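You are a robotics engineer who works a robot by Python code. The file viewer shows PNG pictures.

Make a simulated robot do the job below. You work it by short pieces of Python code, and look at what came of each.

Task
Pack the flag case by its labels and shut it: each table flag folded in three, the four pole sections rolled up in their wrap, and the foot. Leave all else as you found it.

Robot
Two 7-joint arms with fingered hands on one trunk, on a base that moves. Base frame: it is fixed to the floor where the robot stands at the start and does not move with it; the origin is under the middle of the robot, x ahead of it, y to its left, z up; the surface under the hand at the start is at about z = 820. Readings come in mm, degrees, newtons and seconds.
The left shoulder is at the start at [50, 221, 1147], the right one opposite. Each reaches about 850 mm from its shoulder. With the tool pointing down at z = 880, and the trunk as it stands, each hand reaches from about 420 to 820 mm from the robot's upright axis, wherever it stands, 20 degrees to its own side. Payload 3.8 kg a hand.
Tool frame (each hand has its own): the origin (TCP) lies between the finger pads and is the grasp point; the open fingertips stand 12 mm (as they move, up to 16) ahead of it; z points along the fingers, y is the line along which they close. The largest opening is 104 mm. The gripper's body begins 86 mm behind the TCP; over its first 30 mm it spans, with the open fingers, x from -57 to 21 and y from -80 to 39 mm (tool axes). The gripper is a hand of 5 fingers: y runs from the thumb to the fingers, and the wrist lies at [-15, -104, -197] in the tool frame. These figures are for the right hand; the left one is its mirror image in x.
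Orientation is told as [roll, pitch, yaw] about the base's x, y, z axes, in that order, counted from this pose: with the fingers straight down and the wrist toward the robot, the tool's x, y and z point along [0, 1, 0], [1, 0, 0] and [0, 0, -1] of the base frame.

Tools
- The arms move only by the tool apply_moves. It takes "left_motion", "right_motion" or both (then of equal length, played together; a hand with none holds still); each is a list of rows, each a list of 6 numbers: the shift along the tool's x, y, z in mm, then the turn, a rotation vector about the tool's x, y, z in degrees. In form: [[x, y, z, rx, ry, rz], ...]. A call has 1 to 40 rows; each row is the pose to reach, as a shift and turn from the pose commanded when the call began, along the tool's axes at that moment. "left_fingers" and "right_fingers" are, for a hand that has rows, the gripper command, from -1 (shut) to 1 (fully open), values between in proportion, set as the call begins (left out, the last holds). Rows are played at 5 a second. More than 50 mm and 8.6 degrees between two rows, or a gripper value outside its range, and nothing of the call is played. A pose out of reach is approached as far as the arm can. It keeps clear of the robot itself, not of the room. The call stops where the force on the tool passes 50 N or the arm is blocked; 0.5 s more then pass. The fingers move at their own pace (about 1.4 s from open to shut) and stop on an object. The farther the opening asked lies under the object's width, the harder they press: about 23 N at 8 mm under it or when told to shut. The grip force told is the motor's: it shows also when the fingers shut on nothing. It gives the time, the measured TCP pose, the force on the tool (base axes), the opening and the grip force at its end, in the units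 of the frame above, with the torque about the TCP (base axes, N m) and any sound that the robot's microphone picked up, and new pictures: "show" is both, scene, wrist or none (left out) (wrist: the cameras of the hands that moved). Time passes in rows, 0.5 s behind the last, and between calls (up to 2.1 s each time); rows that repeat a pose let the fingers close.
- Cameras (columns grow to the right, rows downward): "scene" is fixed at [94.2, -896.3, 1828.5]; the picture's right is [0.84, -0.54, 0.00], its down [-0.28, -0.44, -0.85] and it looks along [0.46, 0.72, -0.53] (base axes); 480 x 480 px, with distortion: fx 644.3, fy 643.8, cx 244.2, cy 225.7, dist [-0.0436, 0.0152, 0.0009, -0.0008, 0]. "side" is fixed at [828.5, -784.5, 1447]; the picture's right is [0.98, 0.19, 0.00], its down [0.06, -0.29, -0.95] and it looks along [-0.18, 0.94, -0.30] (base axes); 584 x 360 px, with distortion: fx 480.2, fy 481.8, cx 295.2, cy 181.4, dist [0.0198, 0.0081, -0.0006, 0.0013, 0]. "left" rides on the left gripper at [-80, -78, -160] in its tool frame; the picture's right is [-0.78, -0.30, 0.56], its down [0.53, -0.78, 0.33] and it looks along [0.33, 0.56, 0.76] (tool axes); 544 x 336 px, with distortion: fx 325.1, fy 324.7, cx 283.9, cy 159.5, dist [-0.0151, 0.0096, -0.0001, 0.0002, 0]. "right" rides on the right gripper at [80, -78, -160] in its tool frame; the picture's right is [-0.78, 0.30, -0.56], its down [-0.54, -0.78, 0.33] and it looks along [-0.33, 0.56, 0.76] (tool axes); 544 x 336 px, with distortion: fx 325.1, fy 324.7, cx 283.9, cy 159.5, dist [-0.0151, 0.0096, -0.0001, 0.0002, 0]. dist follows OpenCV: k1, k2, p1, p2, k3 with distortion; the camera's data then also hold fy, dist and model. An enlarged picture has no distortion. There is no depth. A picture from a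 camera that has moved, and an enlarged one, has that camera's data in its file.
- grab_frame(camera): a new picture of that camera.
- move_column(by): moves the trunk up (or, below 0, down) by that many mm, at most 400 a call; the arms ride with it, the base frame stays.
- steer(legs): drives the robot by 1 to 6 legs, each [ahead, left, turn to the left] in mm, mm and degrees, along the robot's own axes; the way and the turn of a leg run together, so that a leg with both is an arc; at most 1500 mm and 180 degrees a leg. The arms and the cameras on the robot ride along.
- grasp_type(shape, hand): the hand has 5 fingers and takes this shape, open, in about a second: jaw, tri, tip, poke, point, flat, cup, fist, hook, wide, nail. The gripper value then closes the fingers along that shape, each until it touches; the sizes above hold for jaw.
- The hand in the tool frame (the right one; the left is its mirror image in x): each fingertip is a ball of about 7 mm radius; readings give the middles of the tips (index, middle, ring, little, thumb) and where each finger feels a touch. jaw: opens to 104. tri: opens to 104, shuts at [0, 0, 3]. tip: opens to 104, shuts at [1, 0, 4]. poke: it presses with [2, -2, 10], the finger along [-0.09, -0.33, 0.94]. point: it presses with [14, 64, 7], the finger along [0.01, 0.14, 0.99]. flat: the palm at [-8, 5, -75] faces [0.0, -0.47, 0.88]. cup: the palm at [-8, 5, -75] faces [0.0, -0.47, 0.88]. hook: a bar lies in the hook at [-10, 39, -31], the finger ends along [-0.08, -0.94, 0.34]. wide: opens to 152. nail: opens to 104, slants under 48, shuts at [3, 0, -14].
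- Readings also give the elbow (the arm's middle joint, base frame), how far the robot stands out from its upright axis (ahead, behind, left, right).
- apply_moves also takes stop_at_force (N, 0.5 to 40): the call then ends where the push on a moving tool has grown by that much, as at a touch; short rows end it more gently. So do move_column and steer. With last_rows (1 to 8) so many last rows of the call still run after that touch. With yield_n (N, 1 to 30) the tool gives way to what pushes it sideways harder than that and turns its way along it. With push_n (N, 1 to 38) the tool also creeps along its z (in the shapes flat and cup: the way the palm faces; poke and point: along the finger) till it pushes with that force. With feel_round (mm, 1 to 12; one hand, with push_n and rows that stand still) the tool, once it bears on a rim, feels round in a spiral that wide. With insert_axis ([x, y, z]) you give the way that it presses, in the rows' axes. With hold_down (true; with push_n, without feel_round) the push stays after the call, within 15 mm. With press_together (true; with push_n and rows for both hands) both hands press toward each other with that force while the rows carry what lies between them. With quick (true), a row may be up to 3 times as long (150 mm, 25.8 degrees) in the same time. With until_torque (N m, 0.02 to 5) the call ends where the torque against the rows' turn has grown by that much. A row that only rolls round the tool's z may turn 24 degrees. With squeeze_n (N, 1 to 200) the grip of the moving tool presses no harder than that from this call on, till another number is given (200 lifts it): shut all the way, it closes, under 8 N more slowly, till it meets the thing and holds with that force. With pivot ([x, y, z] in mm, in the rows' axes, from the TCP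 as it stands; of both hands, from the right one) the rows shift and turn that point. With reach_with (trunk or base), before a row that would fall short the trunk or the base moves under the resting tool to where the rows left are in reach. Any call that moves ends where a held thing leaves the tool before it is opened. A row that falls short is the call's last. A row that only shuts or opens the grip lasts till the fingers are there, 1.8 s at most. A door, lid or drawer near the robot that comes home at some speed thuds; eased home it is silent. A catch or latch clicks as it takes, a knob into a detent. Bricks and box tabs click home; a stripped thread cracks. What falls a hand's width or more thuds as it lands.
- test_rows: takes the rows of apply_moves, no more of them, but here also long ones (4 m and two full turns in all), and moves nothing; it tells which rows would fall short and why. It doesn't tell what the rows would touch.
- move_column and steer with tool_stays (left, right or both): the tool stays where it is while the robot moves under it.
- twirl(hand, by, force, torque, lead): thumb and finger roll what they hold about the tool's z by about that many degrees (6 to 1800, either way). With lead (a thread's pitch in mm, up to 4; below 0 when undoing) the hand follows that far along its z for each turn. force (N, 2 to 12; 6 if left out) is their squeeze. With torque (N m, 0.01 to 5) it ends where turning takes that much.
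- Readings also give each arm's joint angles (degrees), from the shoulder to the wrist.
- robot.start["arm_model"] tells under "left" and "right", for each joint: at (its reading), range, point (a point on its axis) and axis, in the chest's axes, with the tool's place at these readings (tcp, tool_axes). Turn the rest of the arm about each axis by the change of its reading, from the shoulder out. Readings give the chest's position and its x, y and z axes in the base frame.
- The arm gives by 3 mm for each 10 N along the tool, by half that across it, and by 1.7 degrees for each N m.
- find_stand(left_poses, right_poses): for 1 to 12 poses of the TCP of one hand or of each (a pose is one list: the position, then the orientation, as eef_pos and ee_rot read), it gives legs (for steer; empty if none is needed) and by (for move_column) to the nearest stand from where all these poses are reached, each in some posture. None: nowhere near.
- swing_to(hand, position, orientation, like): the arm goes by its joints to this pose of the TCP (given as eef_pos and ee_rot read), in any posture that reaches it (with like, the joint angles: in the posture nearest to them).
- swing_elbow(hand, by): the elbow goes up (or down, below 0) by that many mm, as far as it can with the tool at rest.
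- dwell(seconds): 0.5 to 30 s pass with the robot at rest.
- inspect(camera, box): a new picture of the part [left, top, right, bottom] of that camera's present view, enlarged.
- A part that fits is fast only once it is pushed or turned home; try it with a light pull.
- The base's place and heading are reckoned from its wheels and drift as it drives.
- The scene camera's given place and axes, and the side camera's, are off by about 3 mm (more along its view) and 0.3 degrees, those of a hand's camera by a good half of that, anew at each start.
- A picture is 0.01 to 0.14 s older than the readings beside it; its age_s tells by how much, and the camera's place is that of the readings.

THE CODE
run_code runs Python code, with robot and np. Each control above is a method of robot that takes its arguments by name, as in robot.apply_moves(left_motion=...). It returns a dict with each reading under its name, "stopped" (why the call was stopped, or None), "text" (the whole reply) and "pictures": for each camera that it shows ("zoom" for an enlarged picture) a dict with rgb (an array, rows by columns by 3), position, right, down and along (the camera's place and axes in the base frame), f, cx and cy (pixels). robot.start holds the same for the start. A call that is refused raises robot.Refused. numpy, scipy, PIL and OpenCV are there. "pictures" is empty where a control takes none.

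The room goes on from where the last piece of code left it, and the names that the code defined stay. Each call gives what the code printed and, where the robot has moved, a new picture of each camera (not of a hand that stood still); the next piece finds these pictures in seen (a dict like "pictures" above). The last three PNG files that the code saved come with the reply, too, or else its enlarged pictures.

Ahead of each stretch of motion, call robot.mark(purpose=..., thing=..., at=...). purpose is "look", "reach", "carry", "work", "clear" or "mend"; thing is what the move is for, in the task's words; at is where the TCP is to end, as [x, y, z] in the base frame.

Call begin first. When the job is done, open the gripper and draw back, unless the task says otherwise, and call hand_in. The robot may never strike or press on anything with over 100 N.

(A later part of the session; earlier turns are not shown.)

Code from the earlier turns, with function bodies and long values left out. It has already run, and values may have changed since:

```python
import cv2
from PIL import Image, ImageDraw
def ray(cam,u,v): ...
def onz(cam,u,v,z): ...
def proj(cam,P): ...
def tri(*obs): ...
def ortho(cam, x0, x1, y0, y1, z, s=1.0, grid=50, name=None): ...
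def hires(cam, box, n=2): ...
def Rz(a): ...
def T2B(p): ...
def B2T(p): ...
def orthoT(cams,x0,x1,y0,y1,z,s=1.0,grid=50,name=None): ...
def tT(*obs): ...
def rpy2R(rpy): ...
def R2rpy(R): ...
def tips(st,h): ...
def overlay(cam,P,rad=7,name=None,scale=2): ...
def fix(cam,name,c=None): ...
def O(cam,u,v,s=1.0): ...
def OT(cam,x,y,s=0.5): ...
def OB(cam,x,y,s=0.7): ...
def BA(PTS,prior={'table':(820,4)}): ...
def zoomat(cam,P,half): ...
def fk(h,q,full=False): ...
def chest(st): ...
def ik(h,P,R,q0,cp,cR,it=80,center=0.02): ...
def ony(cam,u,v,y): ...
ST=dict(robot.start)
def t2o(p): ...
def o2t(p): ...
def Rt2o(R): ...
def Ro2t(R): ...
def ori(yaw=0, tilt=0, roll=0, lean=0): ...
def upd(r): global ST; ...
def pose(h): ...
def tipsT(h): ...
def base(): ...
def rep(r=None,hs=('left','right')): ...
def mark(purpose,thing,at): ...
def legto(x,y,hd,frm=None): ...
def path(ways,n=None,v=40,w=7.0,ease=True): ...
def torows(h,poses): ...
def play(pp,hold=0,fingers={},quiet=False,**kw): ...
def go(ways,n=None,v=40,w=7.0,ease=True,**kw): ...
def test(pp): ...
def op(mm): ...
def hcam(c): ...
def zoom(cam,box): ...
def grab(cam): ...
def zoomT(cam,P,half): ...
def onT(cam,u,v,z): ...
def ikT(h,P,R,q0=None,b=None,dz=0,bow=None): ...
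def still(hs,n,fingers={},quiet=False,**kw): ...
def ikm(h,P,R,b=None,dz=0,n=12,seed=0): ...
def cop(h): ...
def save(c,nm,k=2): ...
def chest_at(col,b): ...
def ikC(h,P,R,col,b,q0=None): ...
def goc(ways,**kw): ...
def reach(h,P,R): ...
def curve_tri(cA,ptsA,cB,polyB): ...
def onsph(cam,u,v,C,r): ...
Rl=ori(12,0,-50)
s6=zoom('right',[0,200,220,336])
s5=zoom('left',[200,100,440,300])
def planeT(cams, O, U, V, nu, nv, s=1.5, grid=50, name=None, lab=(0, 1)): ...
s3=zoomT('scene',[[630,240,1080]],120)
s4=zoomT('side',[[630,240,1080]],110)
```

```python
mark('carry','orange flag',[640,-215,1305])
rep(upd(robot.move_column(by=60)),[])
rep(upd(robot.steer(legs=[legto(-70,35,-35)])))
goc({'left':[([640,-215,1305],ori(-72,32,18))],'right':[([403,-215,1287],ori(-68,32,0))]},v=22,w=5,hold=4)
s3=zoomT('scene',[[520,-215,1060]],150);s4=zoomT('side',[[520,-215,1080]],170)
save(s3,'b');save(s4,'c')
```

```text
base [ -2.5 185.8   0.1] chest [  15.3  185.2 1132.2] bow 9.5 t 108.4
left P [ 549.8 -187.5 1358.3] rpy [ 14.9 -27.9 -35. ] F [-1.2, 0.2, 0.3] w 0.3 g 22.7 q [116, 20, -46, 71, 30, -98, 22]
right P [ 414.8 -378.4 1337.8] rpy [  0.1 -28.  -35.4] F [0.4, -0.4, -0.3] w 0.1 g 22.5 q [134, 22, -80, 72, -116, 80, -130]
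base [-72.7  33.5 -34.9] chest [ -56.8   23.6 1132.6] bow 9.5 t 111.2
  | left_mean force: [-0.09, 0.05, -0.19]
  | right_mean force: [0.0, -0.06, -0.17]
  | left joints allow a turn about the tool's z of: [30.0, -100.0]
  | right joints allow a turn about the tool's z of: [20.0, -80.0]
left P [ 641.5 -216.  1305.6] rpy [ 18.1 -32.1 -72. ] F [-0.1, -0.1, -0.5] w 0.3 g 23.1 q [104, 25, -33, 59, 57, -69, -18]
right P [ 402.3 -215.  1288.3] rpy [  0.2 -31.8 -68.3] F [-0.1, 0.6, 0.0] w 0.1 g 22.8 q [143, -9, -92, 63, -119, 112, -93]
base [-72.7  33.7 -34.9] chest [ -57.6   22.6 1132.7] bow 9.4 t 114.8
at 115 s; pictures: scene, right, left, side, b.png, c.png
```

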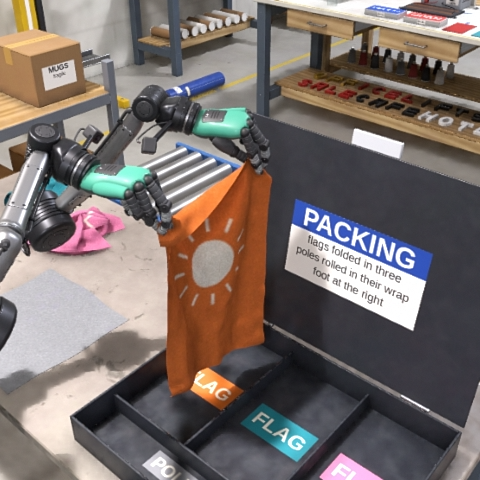

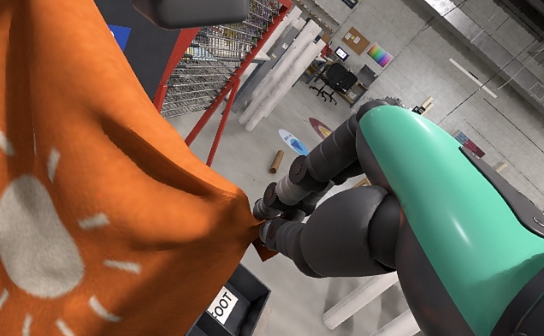

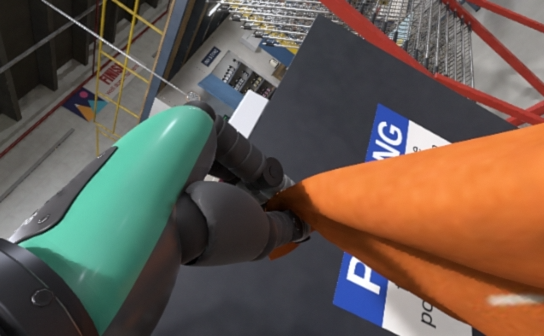

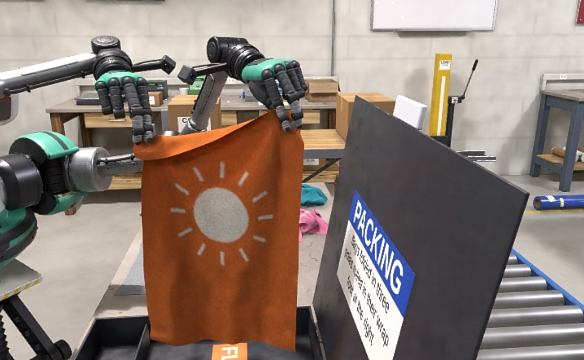

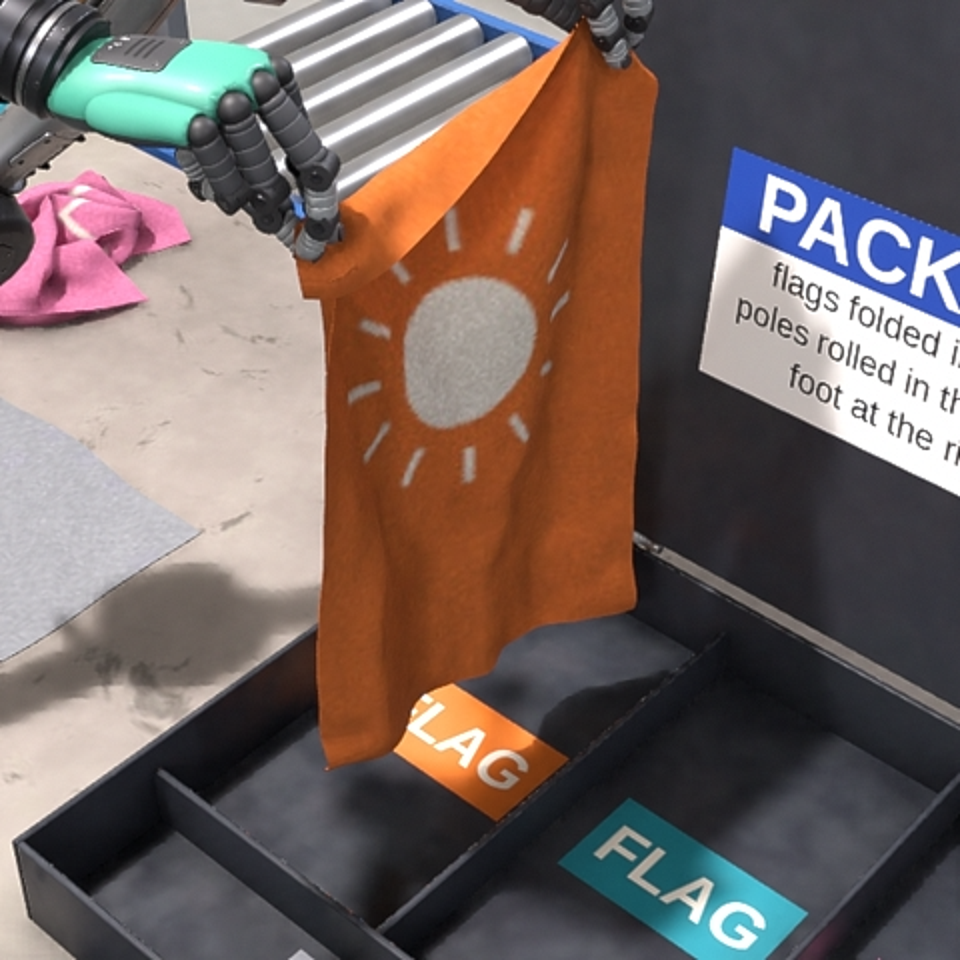

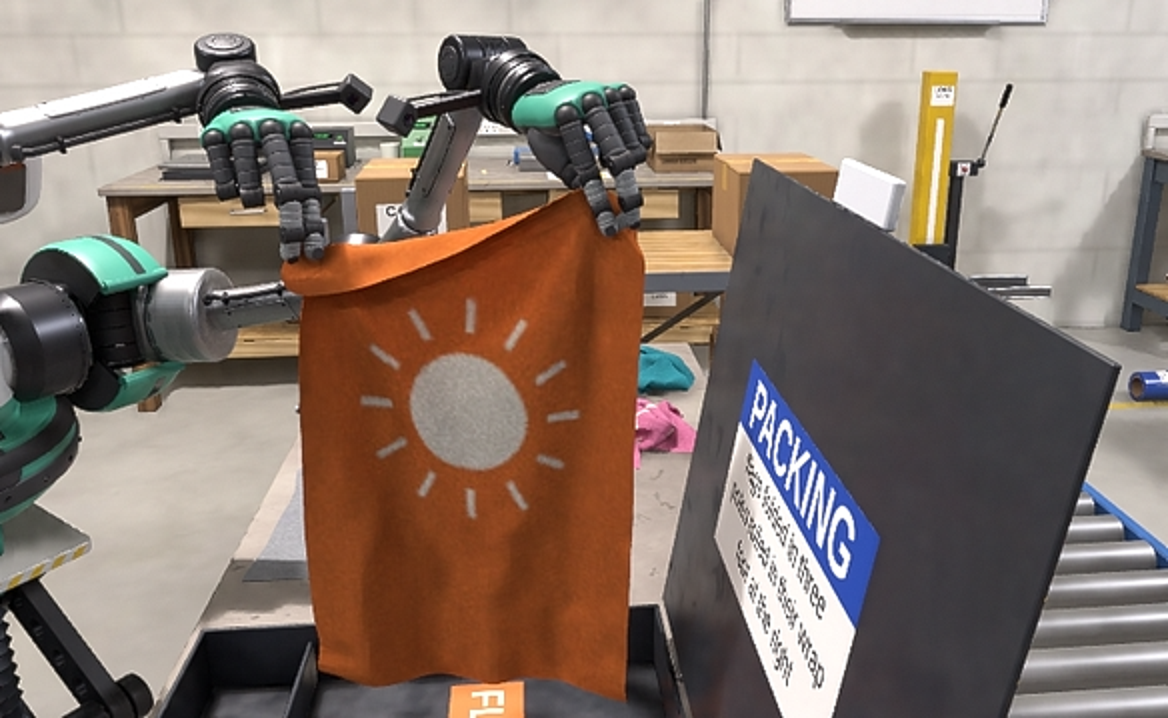

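```python
s3=zoomT('scene',[[520,-215,1060]],150);s4=zoomT('side',[[520,-215,1080]],170)
planeT(s4,[330,-215,1380],[1,0,0],[0,0,-1],400,560,s=1.8,name='a.png',lab=(0,2))
f1=zoomT('side',tipsT('right')[[0,1]],30);f2=zoomT('side',tipsT('left')[[0,1]],30)
f3=zoomT('scene',tipsT('right')[[0,1]],40);f4=zoomT('scene',tipsT('left')[[0,1]],40)
def sheet(ims,nm):
    W=sum(i.size[0] for i in ims);H=max(i.size[1] for i in ims);S=Image.new('RGB',(W,H));x=0
    for i in ims: S.paste(i,(x,0));x+=i.size[0]
    S.save(nm+'.png')
sheet([overlay(f1,T2B(tipsT('right')[[0,1,4]]),scale=1),overlay(f2,T2B(tipsT('left')[[0,1,4]]),scale=1)],'b')
sheet([overlay(f3,T2B(tipsT('right')[[0,1,4]]),scale=1),overlay(f4,T2B(tipsT('left')[[0,1,4]]),scale=1)],'c')
print('near bottom',tT((s3,327/2,769/2),(s4,320/2,671/2)),'far bottom',tT((s3,636/2,608/2),(s4,626/2,700/2)),'tab',tT((s3,303/2,296/2),(s4,287/2,288/2)),'top L',tT((s3,585/2,22/2),(s4,585/2,190/2)))
```

```text
near bottom (array([ 386.2, -212.2,  920.1]), [1.7, 1.7]) far bottom (array([ 645. , -234.3,  886.2]), [1.3, 1.3]) tab (array([ 392.2, -219.6, 1257.2]), [0.3, 0.3]) top L (array([ 616.2, -212.8, 1325.6]), [0.5, 0.5])
at 116 s; pictures: a.png, b.png, c.png
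```

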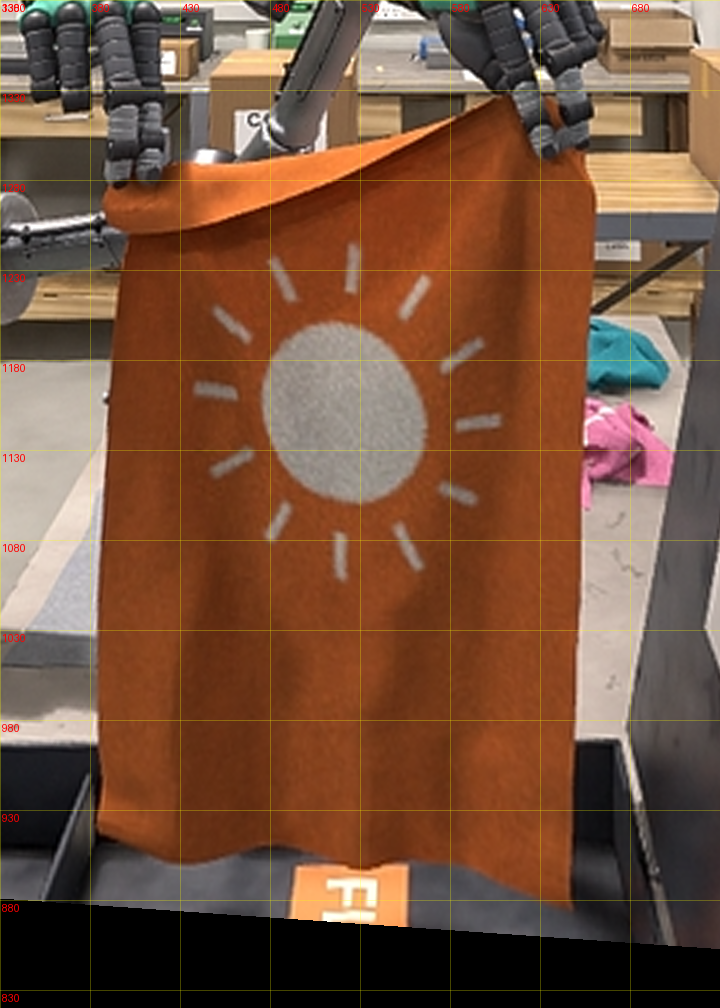

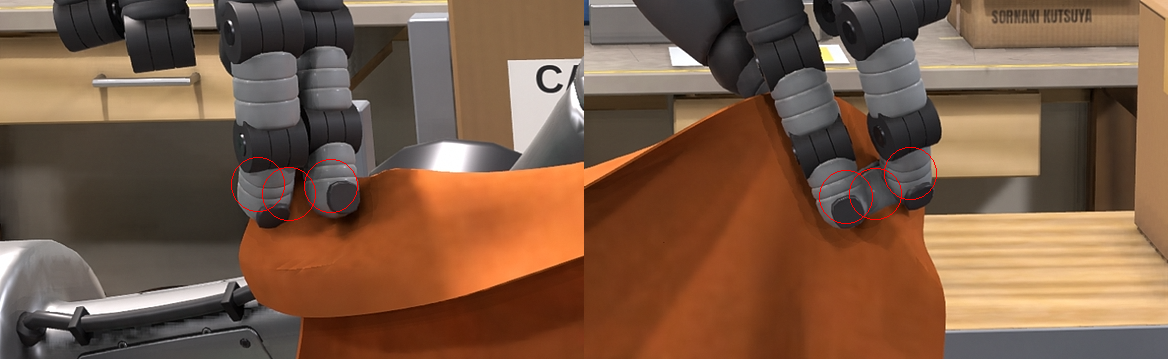

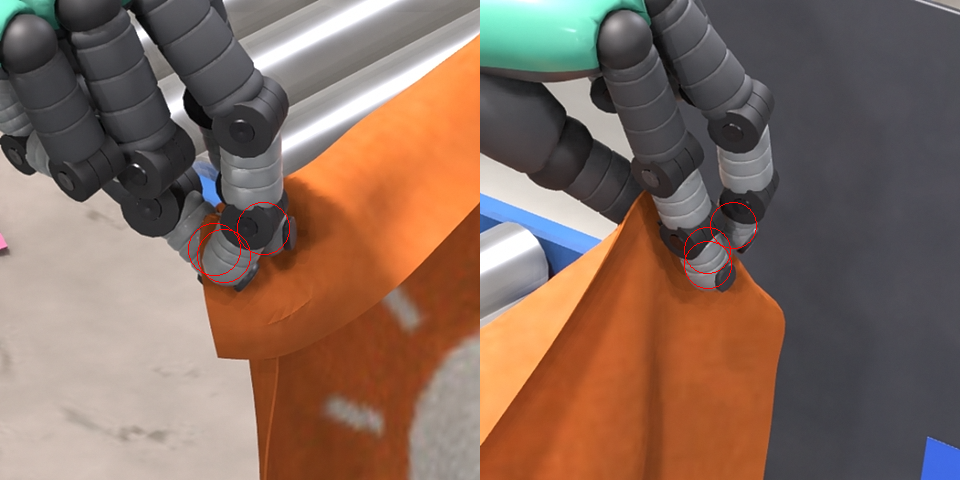

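```python
from scipy.optimize import minimize
import time
def simfold(way,L=420,c=24,N=42,mu=0.6,step=6,walls=((-276,35),(-93,61)),th0=None):
    ds=L/N;B=c**3;th=np.full(N,-np.pi/2)+np.linspace(0,1e-3,N);way=np.array(way,float)
    s=np.concatenate([[0],np.cumsum(np.linalg.norm(np.diff(way,axis=0),axis=1))]);t=np.arange(0,s[-1]+step,step).clip(0,s[-1])
    H=np.stack([np.interp(t,s,way[:,0]),np.interp(t,s,way[:,1])],1)
    kc=60.;anch=np.zeros(N);kf=np.zeros(N);fl=np.zeros(N);out=[]
    def pos(th,h): return h+np.cumsum(np.stack([np.cos(th),np.sin(th)],1)*ds,0)
    for h in H:
        X=pos(th,h)
        # floor height under each node: the floor, or an earlier layer that lies below it
        def E(th):
            X=pos(th,h);G=np.zeros((N,2));d=np.diff(th);e=.5*B/ds*(d**2).sum()+ds*X[:,1].sum();G[:,1]+=ds
            g=np.zeros(N);g[1:]+=B/ds*d;g[:-1]-=B/ds*d
            p=np.maximum(fl-X[:,1],0);e+=.5*kc*(p**2).sum();G[:,1]-=kc*p
            r=X[:,0]-anch;q=np.sqrt(r*r+.25);e+=(kf*q).sum();G[:,0]+=kf*r/q
            for i,(w,hh) in enumerate(walls):
                pp=np.maximum((w+1-X[:,0]) if i==0 else (X[:,0]-w+1),0)*(X0[:,1]<hh);e+=.5*kc*(pp**2).sum();G[:,0]+=kc*pp*(-1 if i==0 else 1)
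            C=np.cumsum(G[::-1],0)[::-1];g+=ds*(-np.sin(th)*C[:,0]+np.cos(th)*C[:,1]);return e,g
        X0=out[-1] if out else X
        for i in range(N):
            j=np.arange(i+5,N);j=j[(np.abs(X0[j,0]-X0[i,0])<ds*.7)&(X0[j,1]<X0[i,1]+1)&(np.abs(np.cos(th[j]))>.8)&(X0[j,1]<30)]
            fl[i]=X0[j,1].max()+2.5 if len(j) else 0
        anch=X0[:,0].copy()
        for it in range(2):
            th=minimize(E,th,jac=True,method='L-BFGS-B',options=dict(maxiter=400)).x
            X=pos(th,h);kf=mu*kc*np.maximum(fl-X[:,1],0)
        out.append(X)
    return H,out
def drawsim(res,nm):
    ims=[]
    for H,out in res:
        I=Image.new('RGB',(330,680),'white');D=ImageDraw.Draw(I);f=lambda p:((p[0]+295)*1.5,660-p[1]*1.5)
        D.line([f((-276,35)),f((-276,0)),f((-93,0)),f((-93,61))],fill='black')
        for k in list(range(0,len(out),12))+[len(out)-1]: D.line([f(H[k])]+[f(p) for p in out[k]],fill='red' if k==len(out)-1 else (150,150,255),width=2 if k==len(out)-1 else 1)
        D.line([f(p) for p in H],fill='green');ims.append(I)
    sheet(ims,nm)
wayA=[(-256,425),(-250,419),(-215,398),(-130,312),(-122,285),(-145,262),(-235,172),(-250,140),(-232,108),(-190,80),(-140,45)]
t0=time.time();res=[simfold(wayA,c=c) for c in(16,22,30)];print(time.time()-t0)
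drawsim(res,'a')
for H,out in res:
    X=out[-1];k=np.where(np.diff(np.sign(np.diff(X[:,0])))!=0)[0]+1;print('end',X[-1],'turns',[(420-(i+1)*10,X[i].round().tolist()) for i in k])
```

```text
5.030884265899658
end [-274.7   -0.2] turns [(np.int64(290), [-247.0, 11.0]), (np.int64(160), [-124.0, 10.0])]
end [-275.    -0.2] turns [(np.int64(290), [-248.0, 15.0]), (np.int64(150), [-128.0, 6.0])]
end [-275.    -0.2] turns [(np.int64(290), [-249.0, 11.0]), (np.int64(150), [-129.0, 9.0])]
at 116 s; pictures: a.png
```

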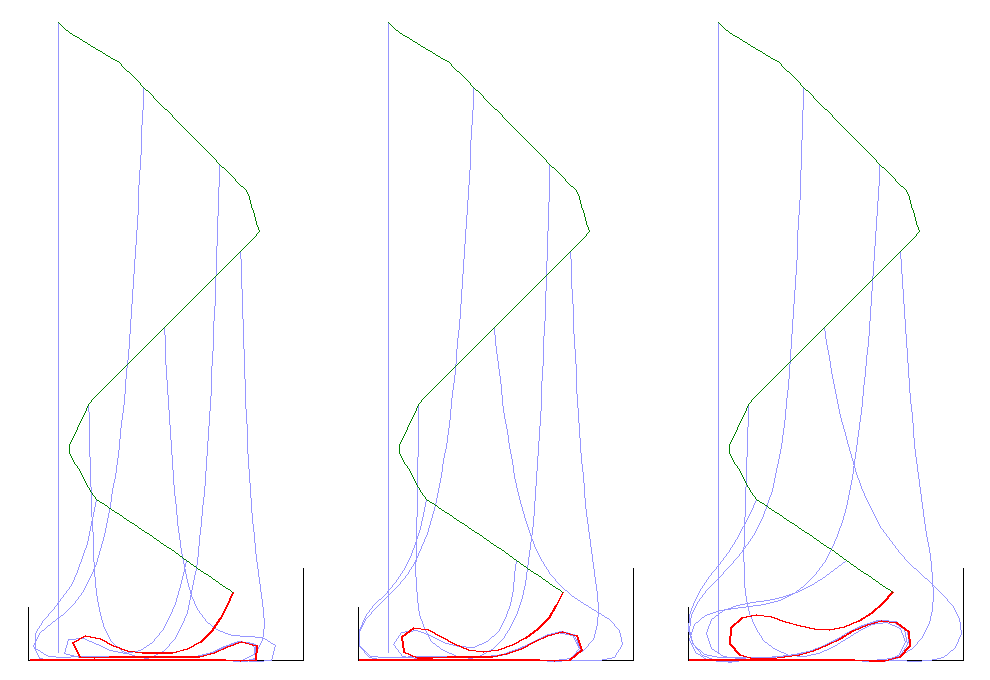

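```python
def trysim(way,cs=(16,22,30),mu=0.6,L=420,nm='a'):
    res=[simfold(way,c=c,mu=mu,L=L,step=4) for c in cs];drawsim(res,nm)
    for H,out in res:
        X=out[-1];k=np.where(np.diff(np.sign(np.diff(X[:,0])))!=0)[0]+1;print('end',X[-1],'turns',[(int(L-(i+1)*L/42),X[i].round().tolist()) for i in k])
wayB=[(-266,423),(-256,419.5),(-225,415),(-195,400),(-170,372),(-128,322),(-118,295),(-140,268),(-235,175),(-250,145),(-236,115),(-190,88),(-150,62),(-125,35)]
trysim(wayB);trysim(wayB,mu=1.0,nm='b')
```

```text
end [-249.8   -0.2] turns [(280, [-246.0, 8.0]), (140, [-112.0, 6.0])]
end [-254.6   -0.2] turns [(280, [-243.0, 9.0]), (140, [-117.0, 6.0])]
end [-260.    -0.2] turns [(290, [-246.0, 16.0]), (150, [-122.0, 17.0])]
end [-253.7   -0.2] turns [(280, [-241.0, 3.0]), (150, [-113.0, 10.0])]
end [-255.9   -0.2] turns [(280, [-245.0, 9.0]), (140, [-119.0, 7.0])]
end [-259.    -0.2] turns [(290, [-247.0, 18.0]), (140, [-123.0, 10.0])]
at 116 s; pictures: a.png, b.png
```

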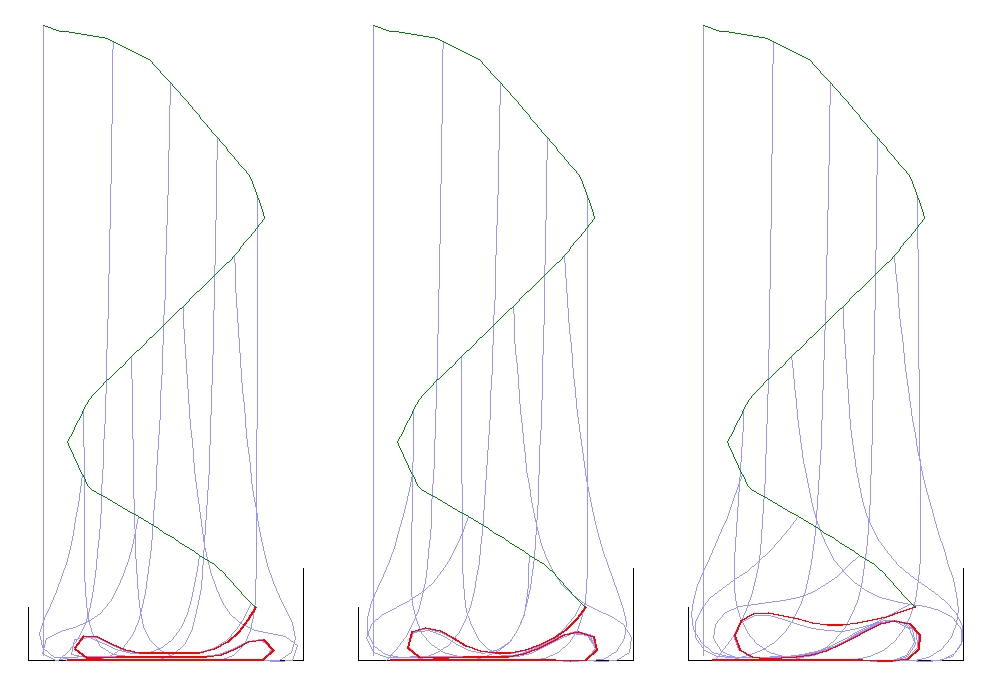

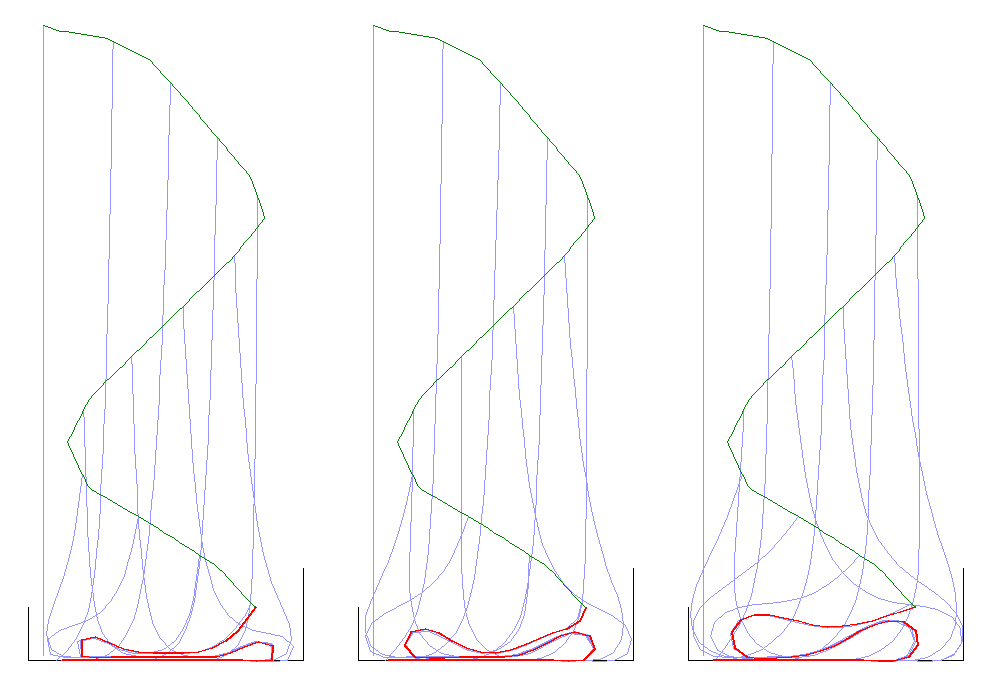

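```python
def foldways(pts,yc,Lh,xl,xr,dl=0,dr=42,tl=(32,8),yawl=-72,yawr=-68,rolll=18):
    # pts: (y for a compartment centred on -184.5, height of a 420 long sheet's top, direction of the sheet at its top as dy per unit length)
    W={'left':[],'right':[]}
    for y,H,sl in pts:
        t=np.interp(H,[60,420],tl[::-1]);d=np.array([-sl,-np.sqrt(1-sl*sl)])
        for h,x,dd,R in(('left',xl,dl+420-Lh,ori(yawl,t,rolll)),('right',xr,dr+420-Lh,ori(yawr,t,0))):
            W[h].append(([x,y+yc+184.5+d[0]*dd,828+H+d[1]*dd],R))
    return W
FA=dict(yc=-184.5,Lh=416,xl=637,xr=398)
mark('work','orange flag',[637,-124,1135])
goc(foldways([(-240,460,0),(-258,428,0),(-250,420,0),(-222,414,0),(-192,398,0),(-168,371,0),(-126,320,0),(-118,303,0)],**FA),v=14,hold=1)
s3=zoomT('scene',[[520,-185,880]],100);s4=zoomT('side',[[520,-185,980]],110)
save(s3,'b');save(s4,'c')
```

```text
| left joints allow a turn about the tool's z of: [80.0, -110.0]
  | right joints allow a turn about the tool's z of: [10.0, -100.0]
left P [ 635.7 -116.7 1127.4] rpy [ 18.2 -24.  -72.1] F [0.0, 1.0, 0.0] w 0.3 g 22.8 q [73, 48, -27, 90, 64, -67, -16]
right P [ 397.3 -118.8 1083.5] rpy [ -0.2 -24.4 -67.6] F [0.8, 1.3, 1.0] w 0.1 g 22.7 q [128, -18, -96, 76, -114, 115, -66]
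base [-72.7  33.7 -34.9] chest [ -56.8   22.4 1132.4] bow 9.5 t 121.5
at 122 s; pictures: scene, right, left, side, b.png, c.png
```

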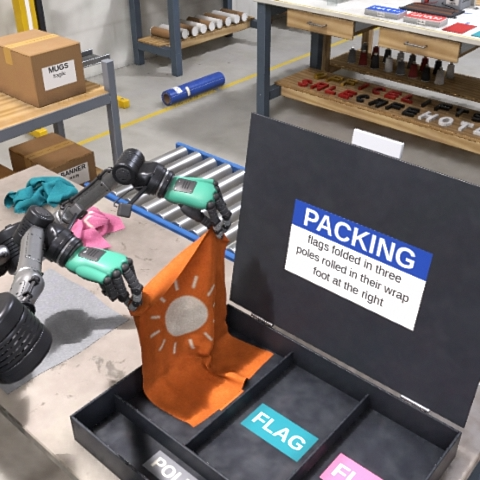

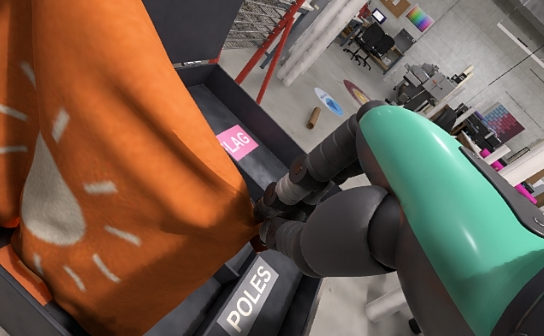

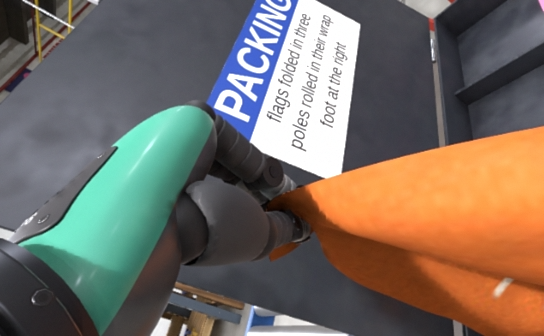

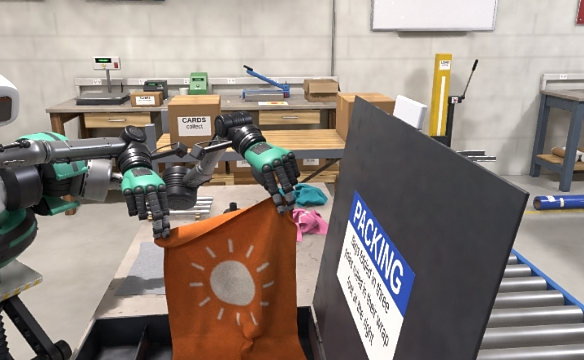

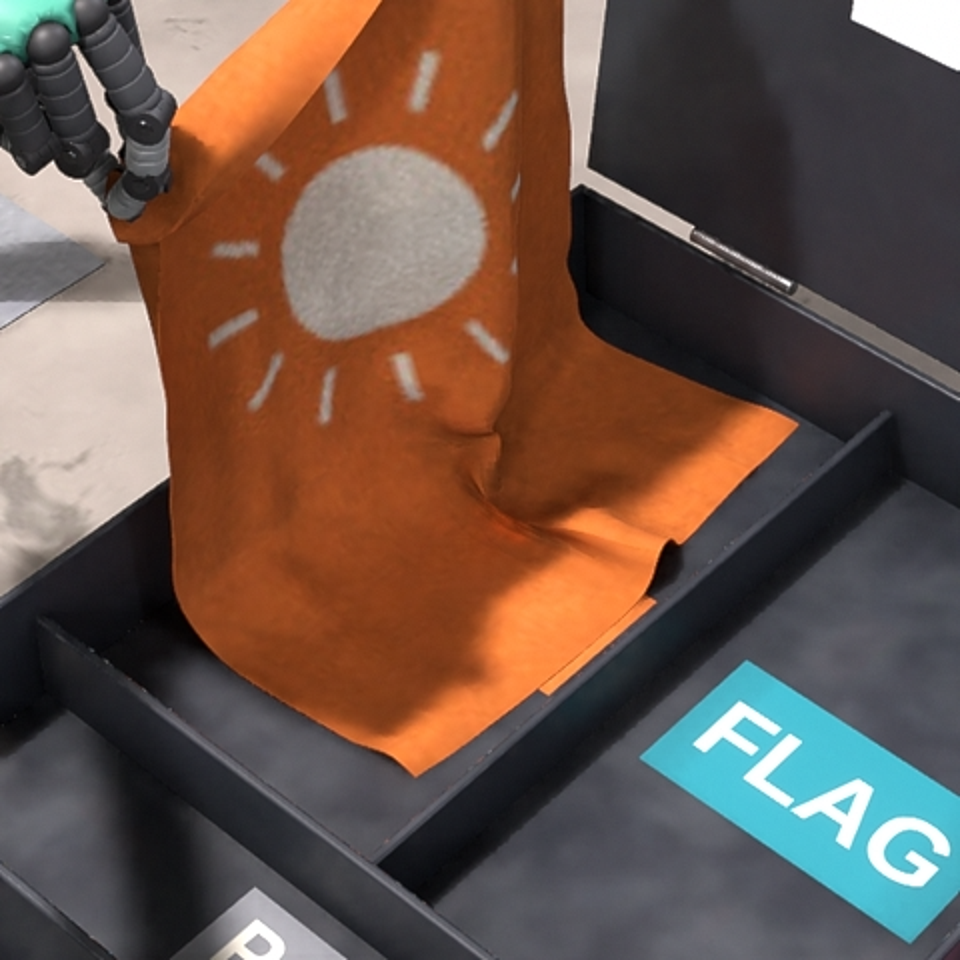

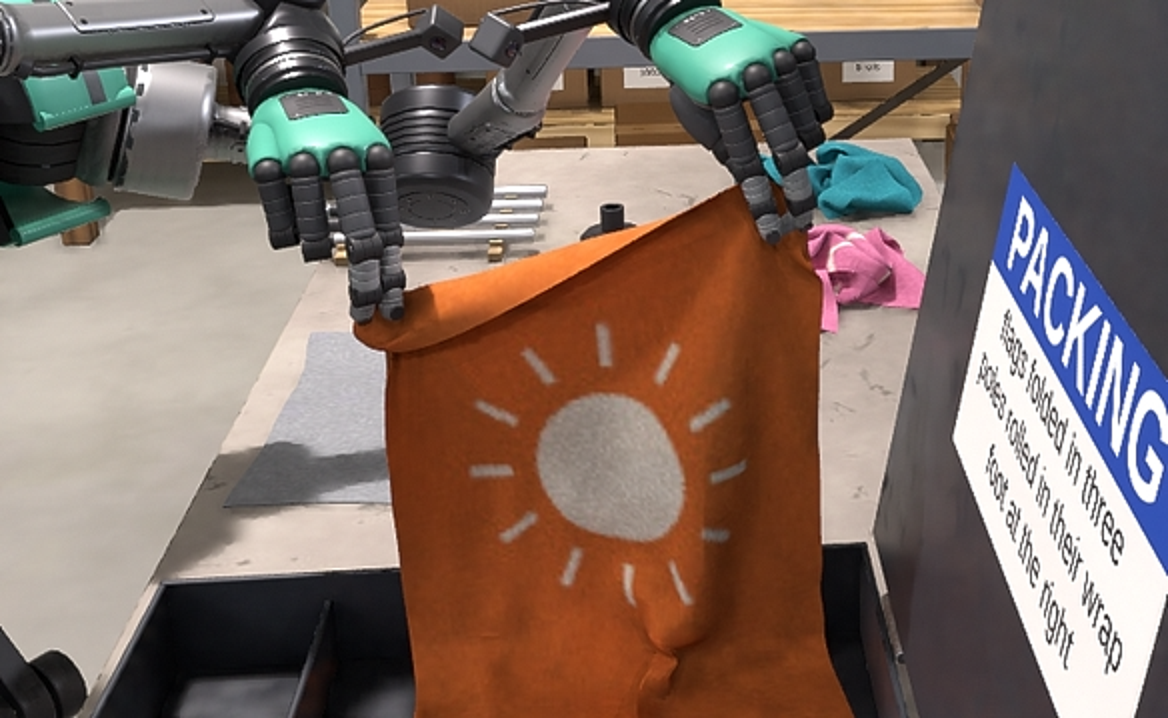

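```python
print([onT(s3,u/2,v/2,829).round() for u,v in[(415,776),(797,425),(683,541),(600,640)]])
def camT(h,P=None,R=None):
    if P is None: P,R=pose(h)
    return np.array(P)+R@np.array([-80 if h=='left' else 80,-78,-160])
print('cams',camT('left'),camT('right'))
mark('work','orange flag',[637,-246,975])
goc(foldways([(-122,288,0),(-140,264,0),(-185,218,0),(-232,170,0),(-246,145,0)],**FA),v=16,hold=1)
s3=zoomT('scene',[[520,-185,880]],100);s4=zoomT('side',[[520,-185,930]],80)
save(s3,'b');save(s4,'c')
```

```text
[array([ 416., -244.,  829.]), array([ 679., -232.,  829.]), array([ 588., -240.,  829.]), array([ 520., -251.,  829.])]
cams [ 478.   -38.5 1211.7] [ 419.6   38.6 1196.7]
  | left joints allow a turn about the tool's z of: [50.0, -100.0]
  | right joints allow a turn about the tool's z of: [70.0, -90.0]
left P [ 635.  -247.9  968.8] rpy [ 17.6 -14.  -71.9] F [-0.3, -0.6, 0.4] w 0.3 g 23.4 q [72, 28, -41, 71, 48, -58, -15]
right P [ 398.2 -246.6  925.8] rpy [  0.1 -13.7 -68.1] F [0.8, 0.1, -0.5] w 0.1 g 22.8 q [108, 3, -104, 88, -125, 101, -62]
base [-72.7  33.7 -34.9] chest [ -57.2   23.5 1134.8] bow 9.3 t 125.2
at 125 s; pictures: scene, right, left, side, b.png, c.png
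```

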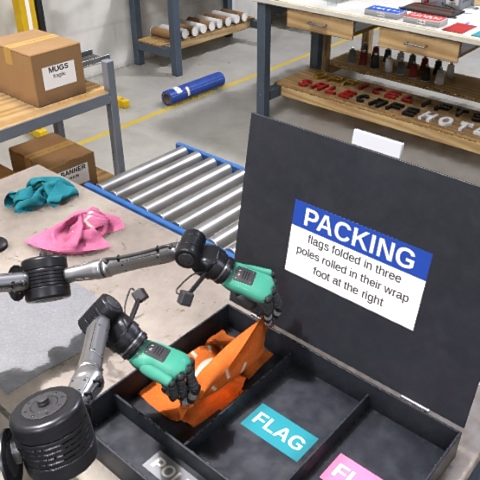

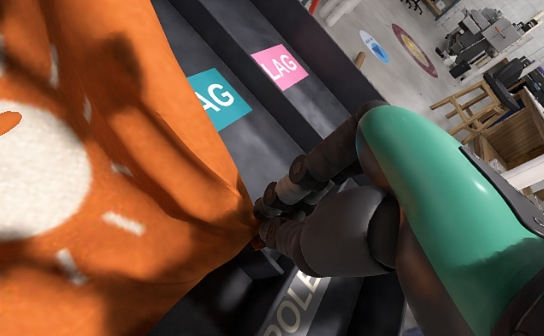

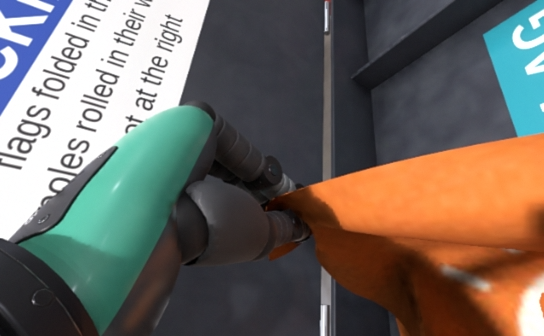

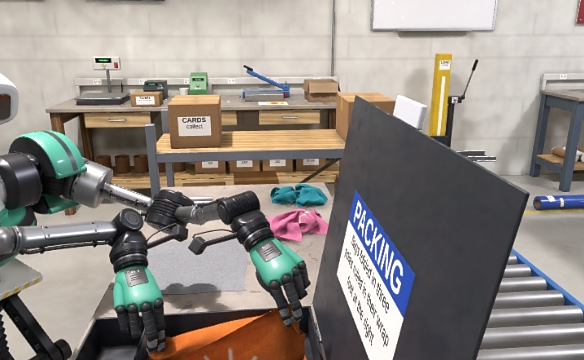

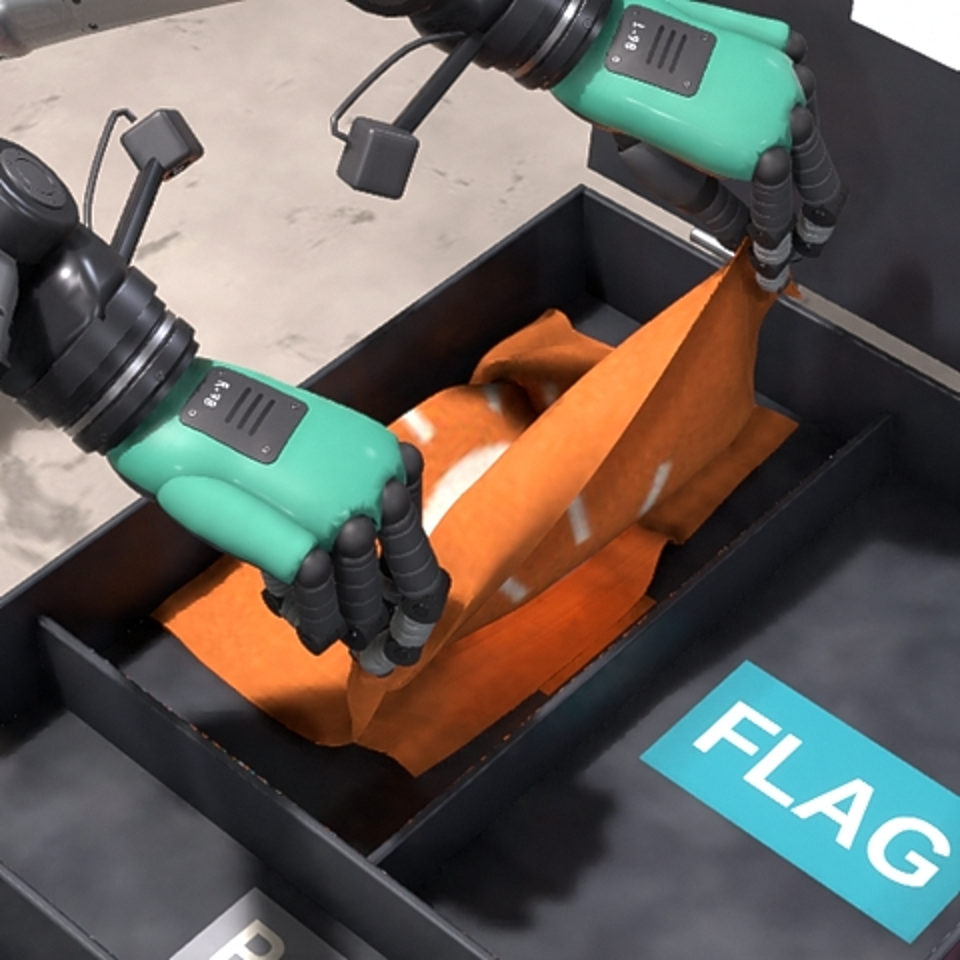

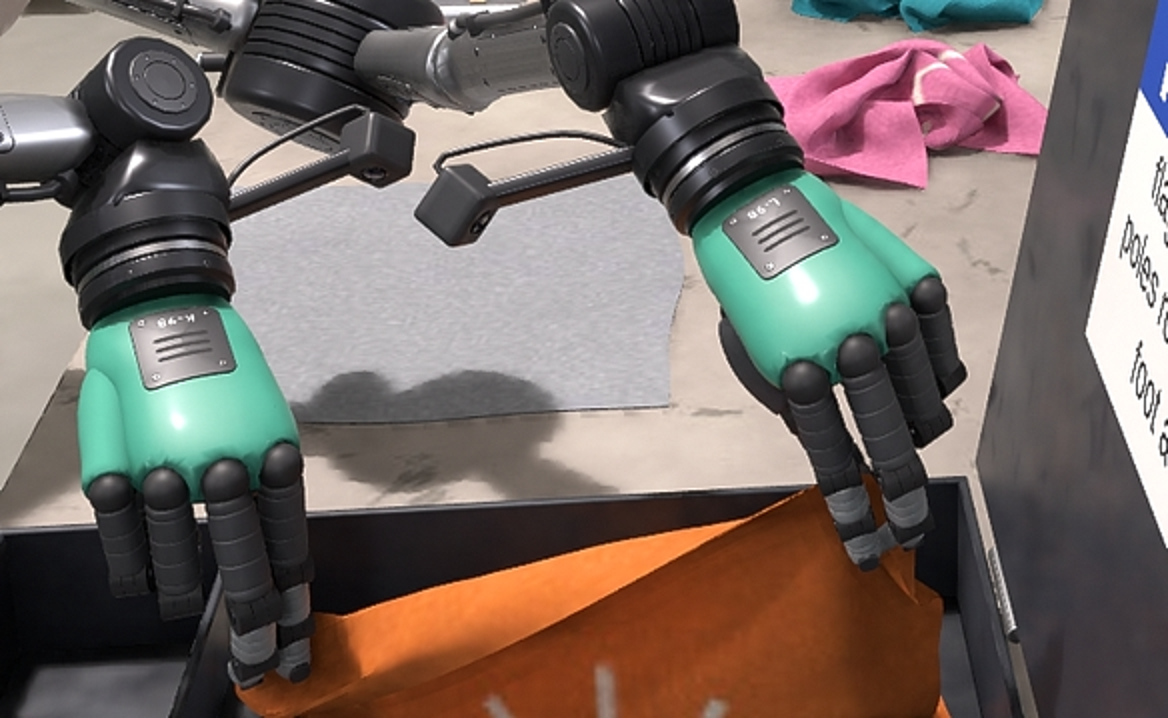

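```python
s3=zoomT('scene',[[540,-160,850]],55);save(s3,'a')
a=grab('left');b=grab('right');save(a,'b');save(b,'c')
```

```text
at 125 s; pictures: a.png, b.png, c.png
```

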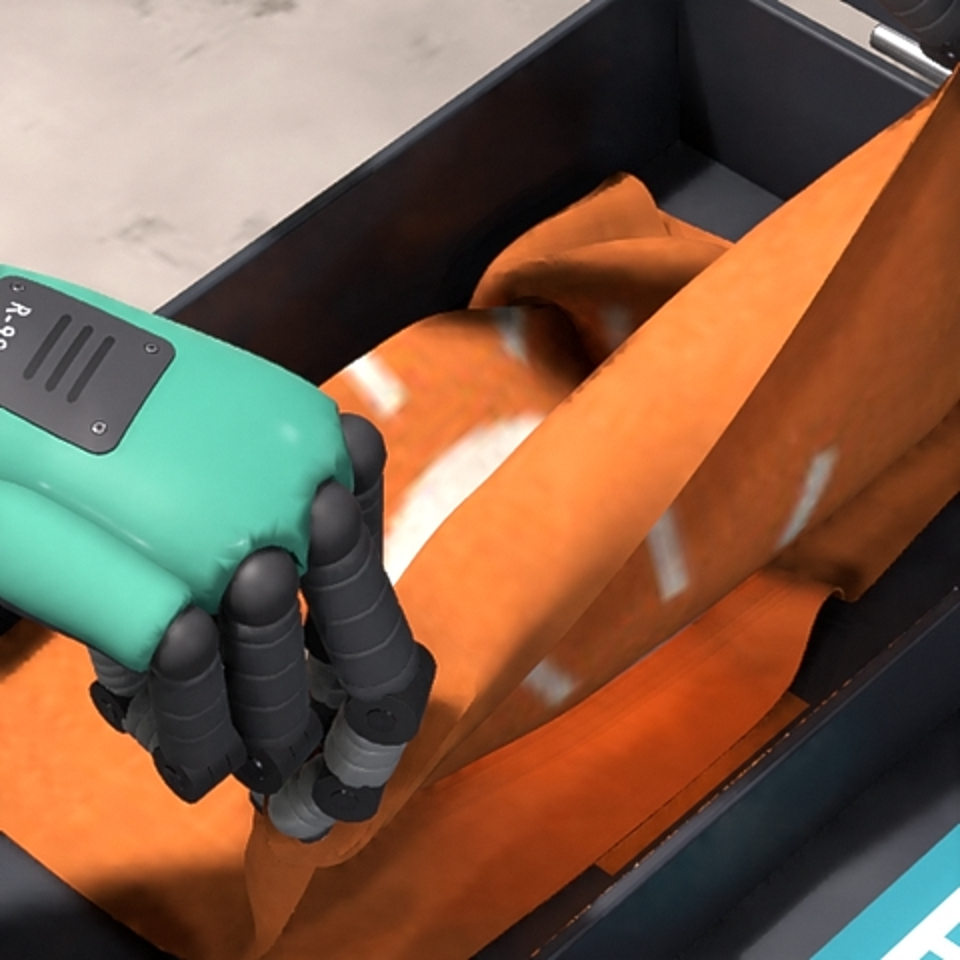

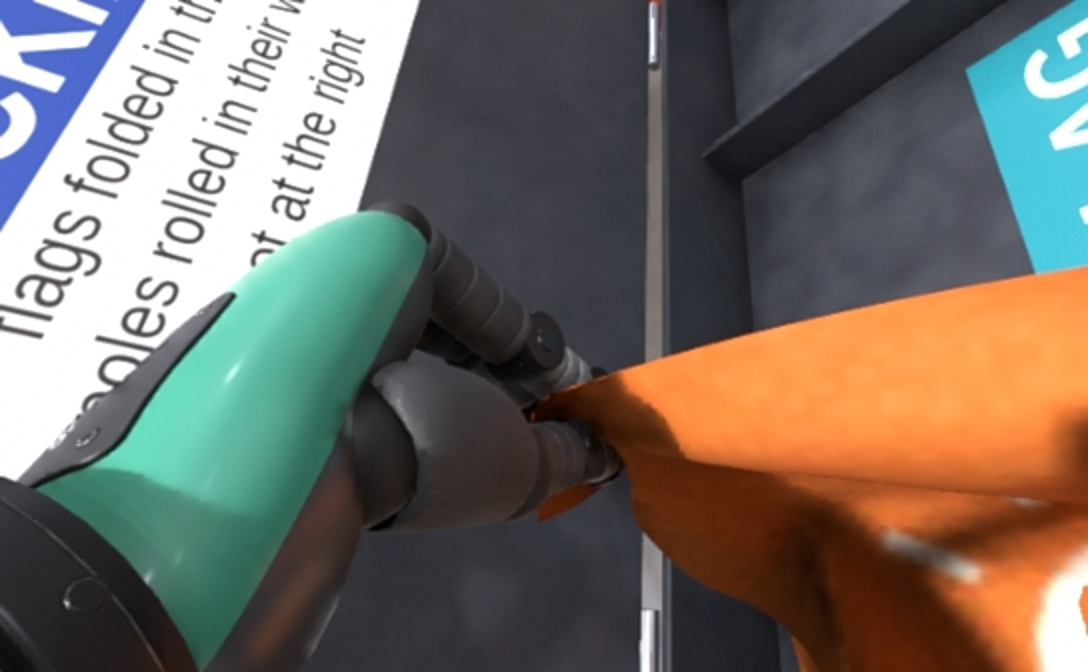

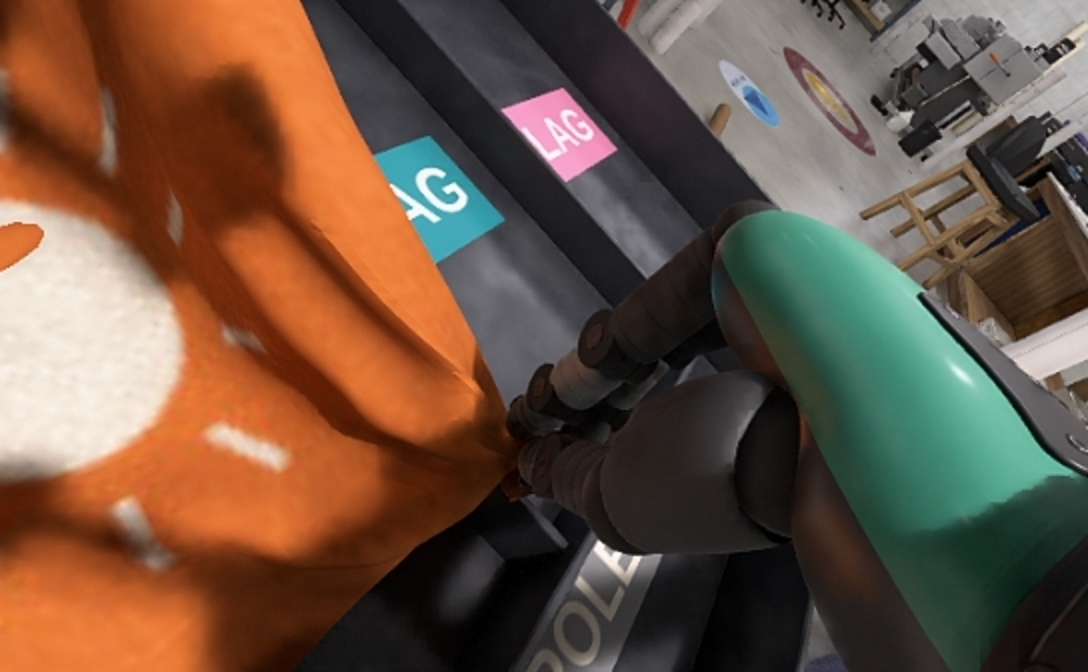

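```python
mark('mend','orange flag',[642,-215,1300])
goc({'left':[([637,-215,1060],ori(-74,18,20)),([640,-190,1200],ori(-78,24,25)),([642,-215,1300],ori(-82,28,28))],
     'right':[([397,-215,1020],ori(-70,18)),([395,-190,1164],ori(-74,24)),([394,-215,1266],ori(-78,28))]},v=30,w=5,hold=8)
print(ST['left_mean force'],ST['right_mean force'])
s3=zoomT('scene',[[520,-215,1060]],150);s4=zoomT('side',[[520,-215,1080]],170)
planeT(s4,[330,-215,1380],[1,0,0],[0,0,-1],400,560,s=1.6,name='a.png',lab=(0,2));save(s3,'b')
```

```text
| left_mean force: [-0.68, -0.09, -0.26]
  | right_mean force: [0.89, 0.24, 0.08]
  | left joints allow a turn about the tool's z of: [20.0, -110.0]
  | right joints allow a turn about the tool's z of: [10.0, -90.0]
left P [ 642.7 -215.4 1300.9] rpy [ 28.1 -28.  -82.1] F [-1.4, -0.6, -0.6] w 0.3 g 22.9 q [104, 25, -34, 58, 59, -70, -30]
right P [ 394.9 -215.6 1266.6] rpy [ -0.2 -27.8 -77.8] F [1.3, 0.9, 0.1] w 0.1 g 22.8 q [145, -15, -99, 55, -108, 115, -89]
base [-72.7  33.7 -34.9] chest [ -56.2   23.  1132.1] bow 9.5 t 129.7
[-0.68, -0.09, -0.26] [0.89, 0.24, 0.08]
at 130 s; pictures: scene, right, left, side, a.png, b.png
```

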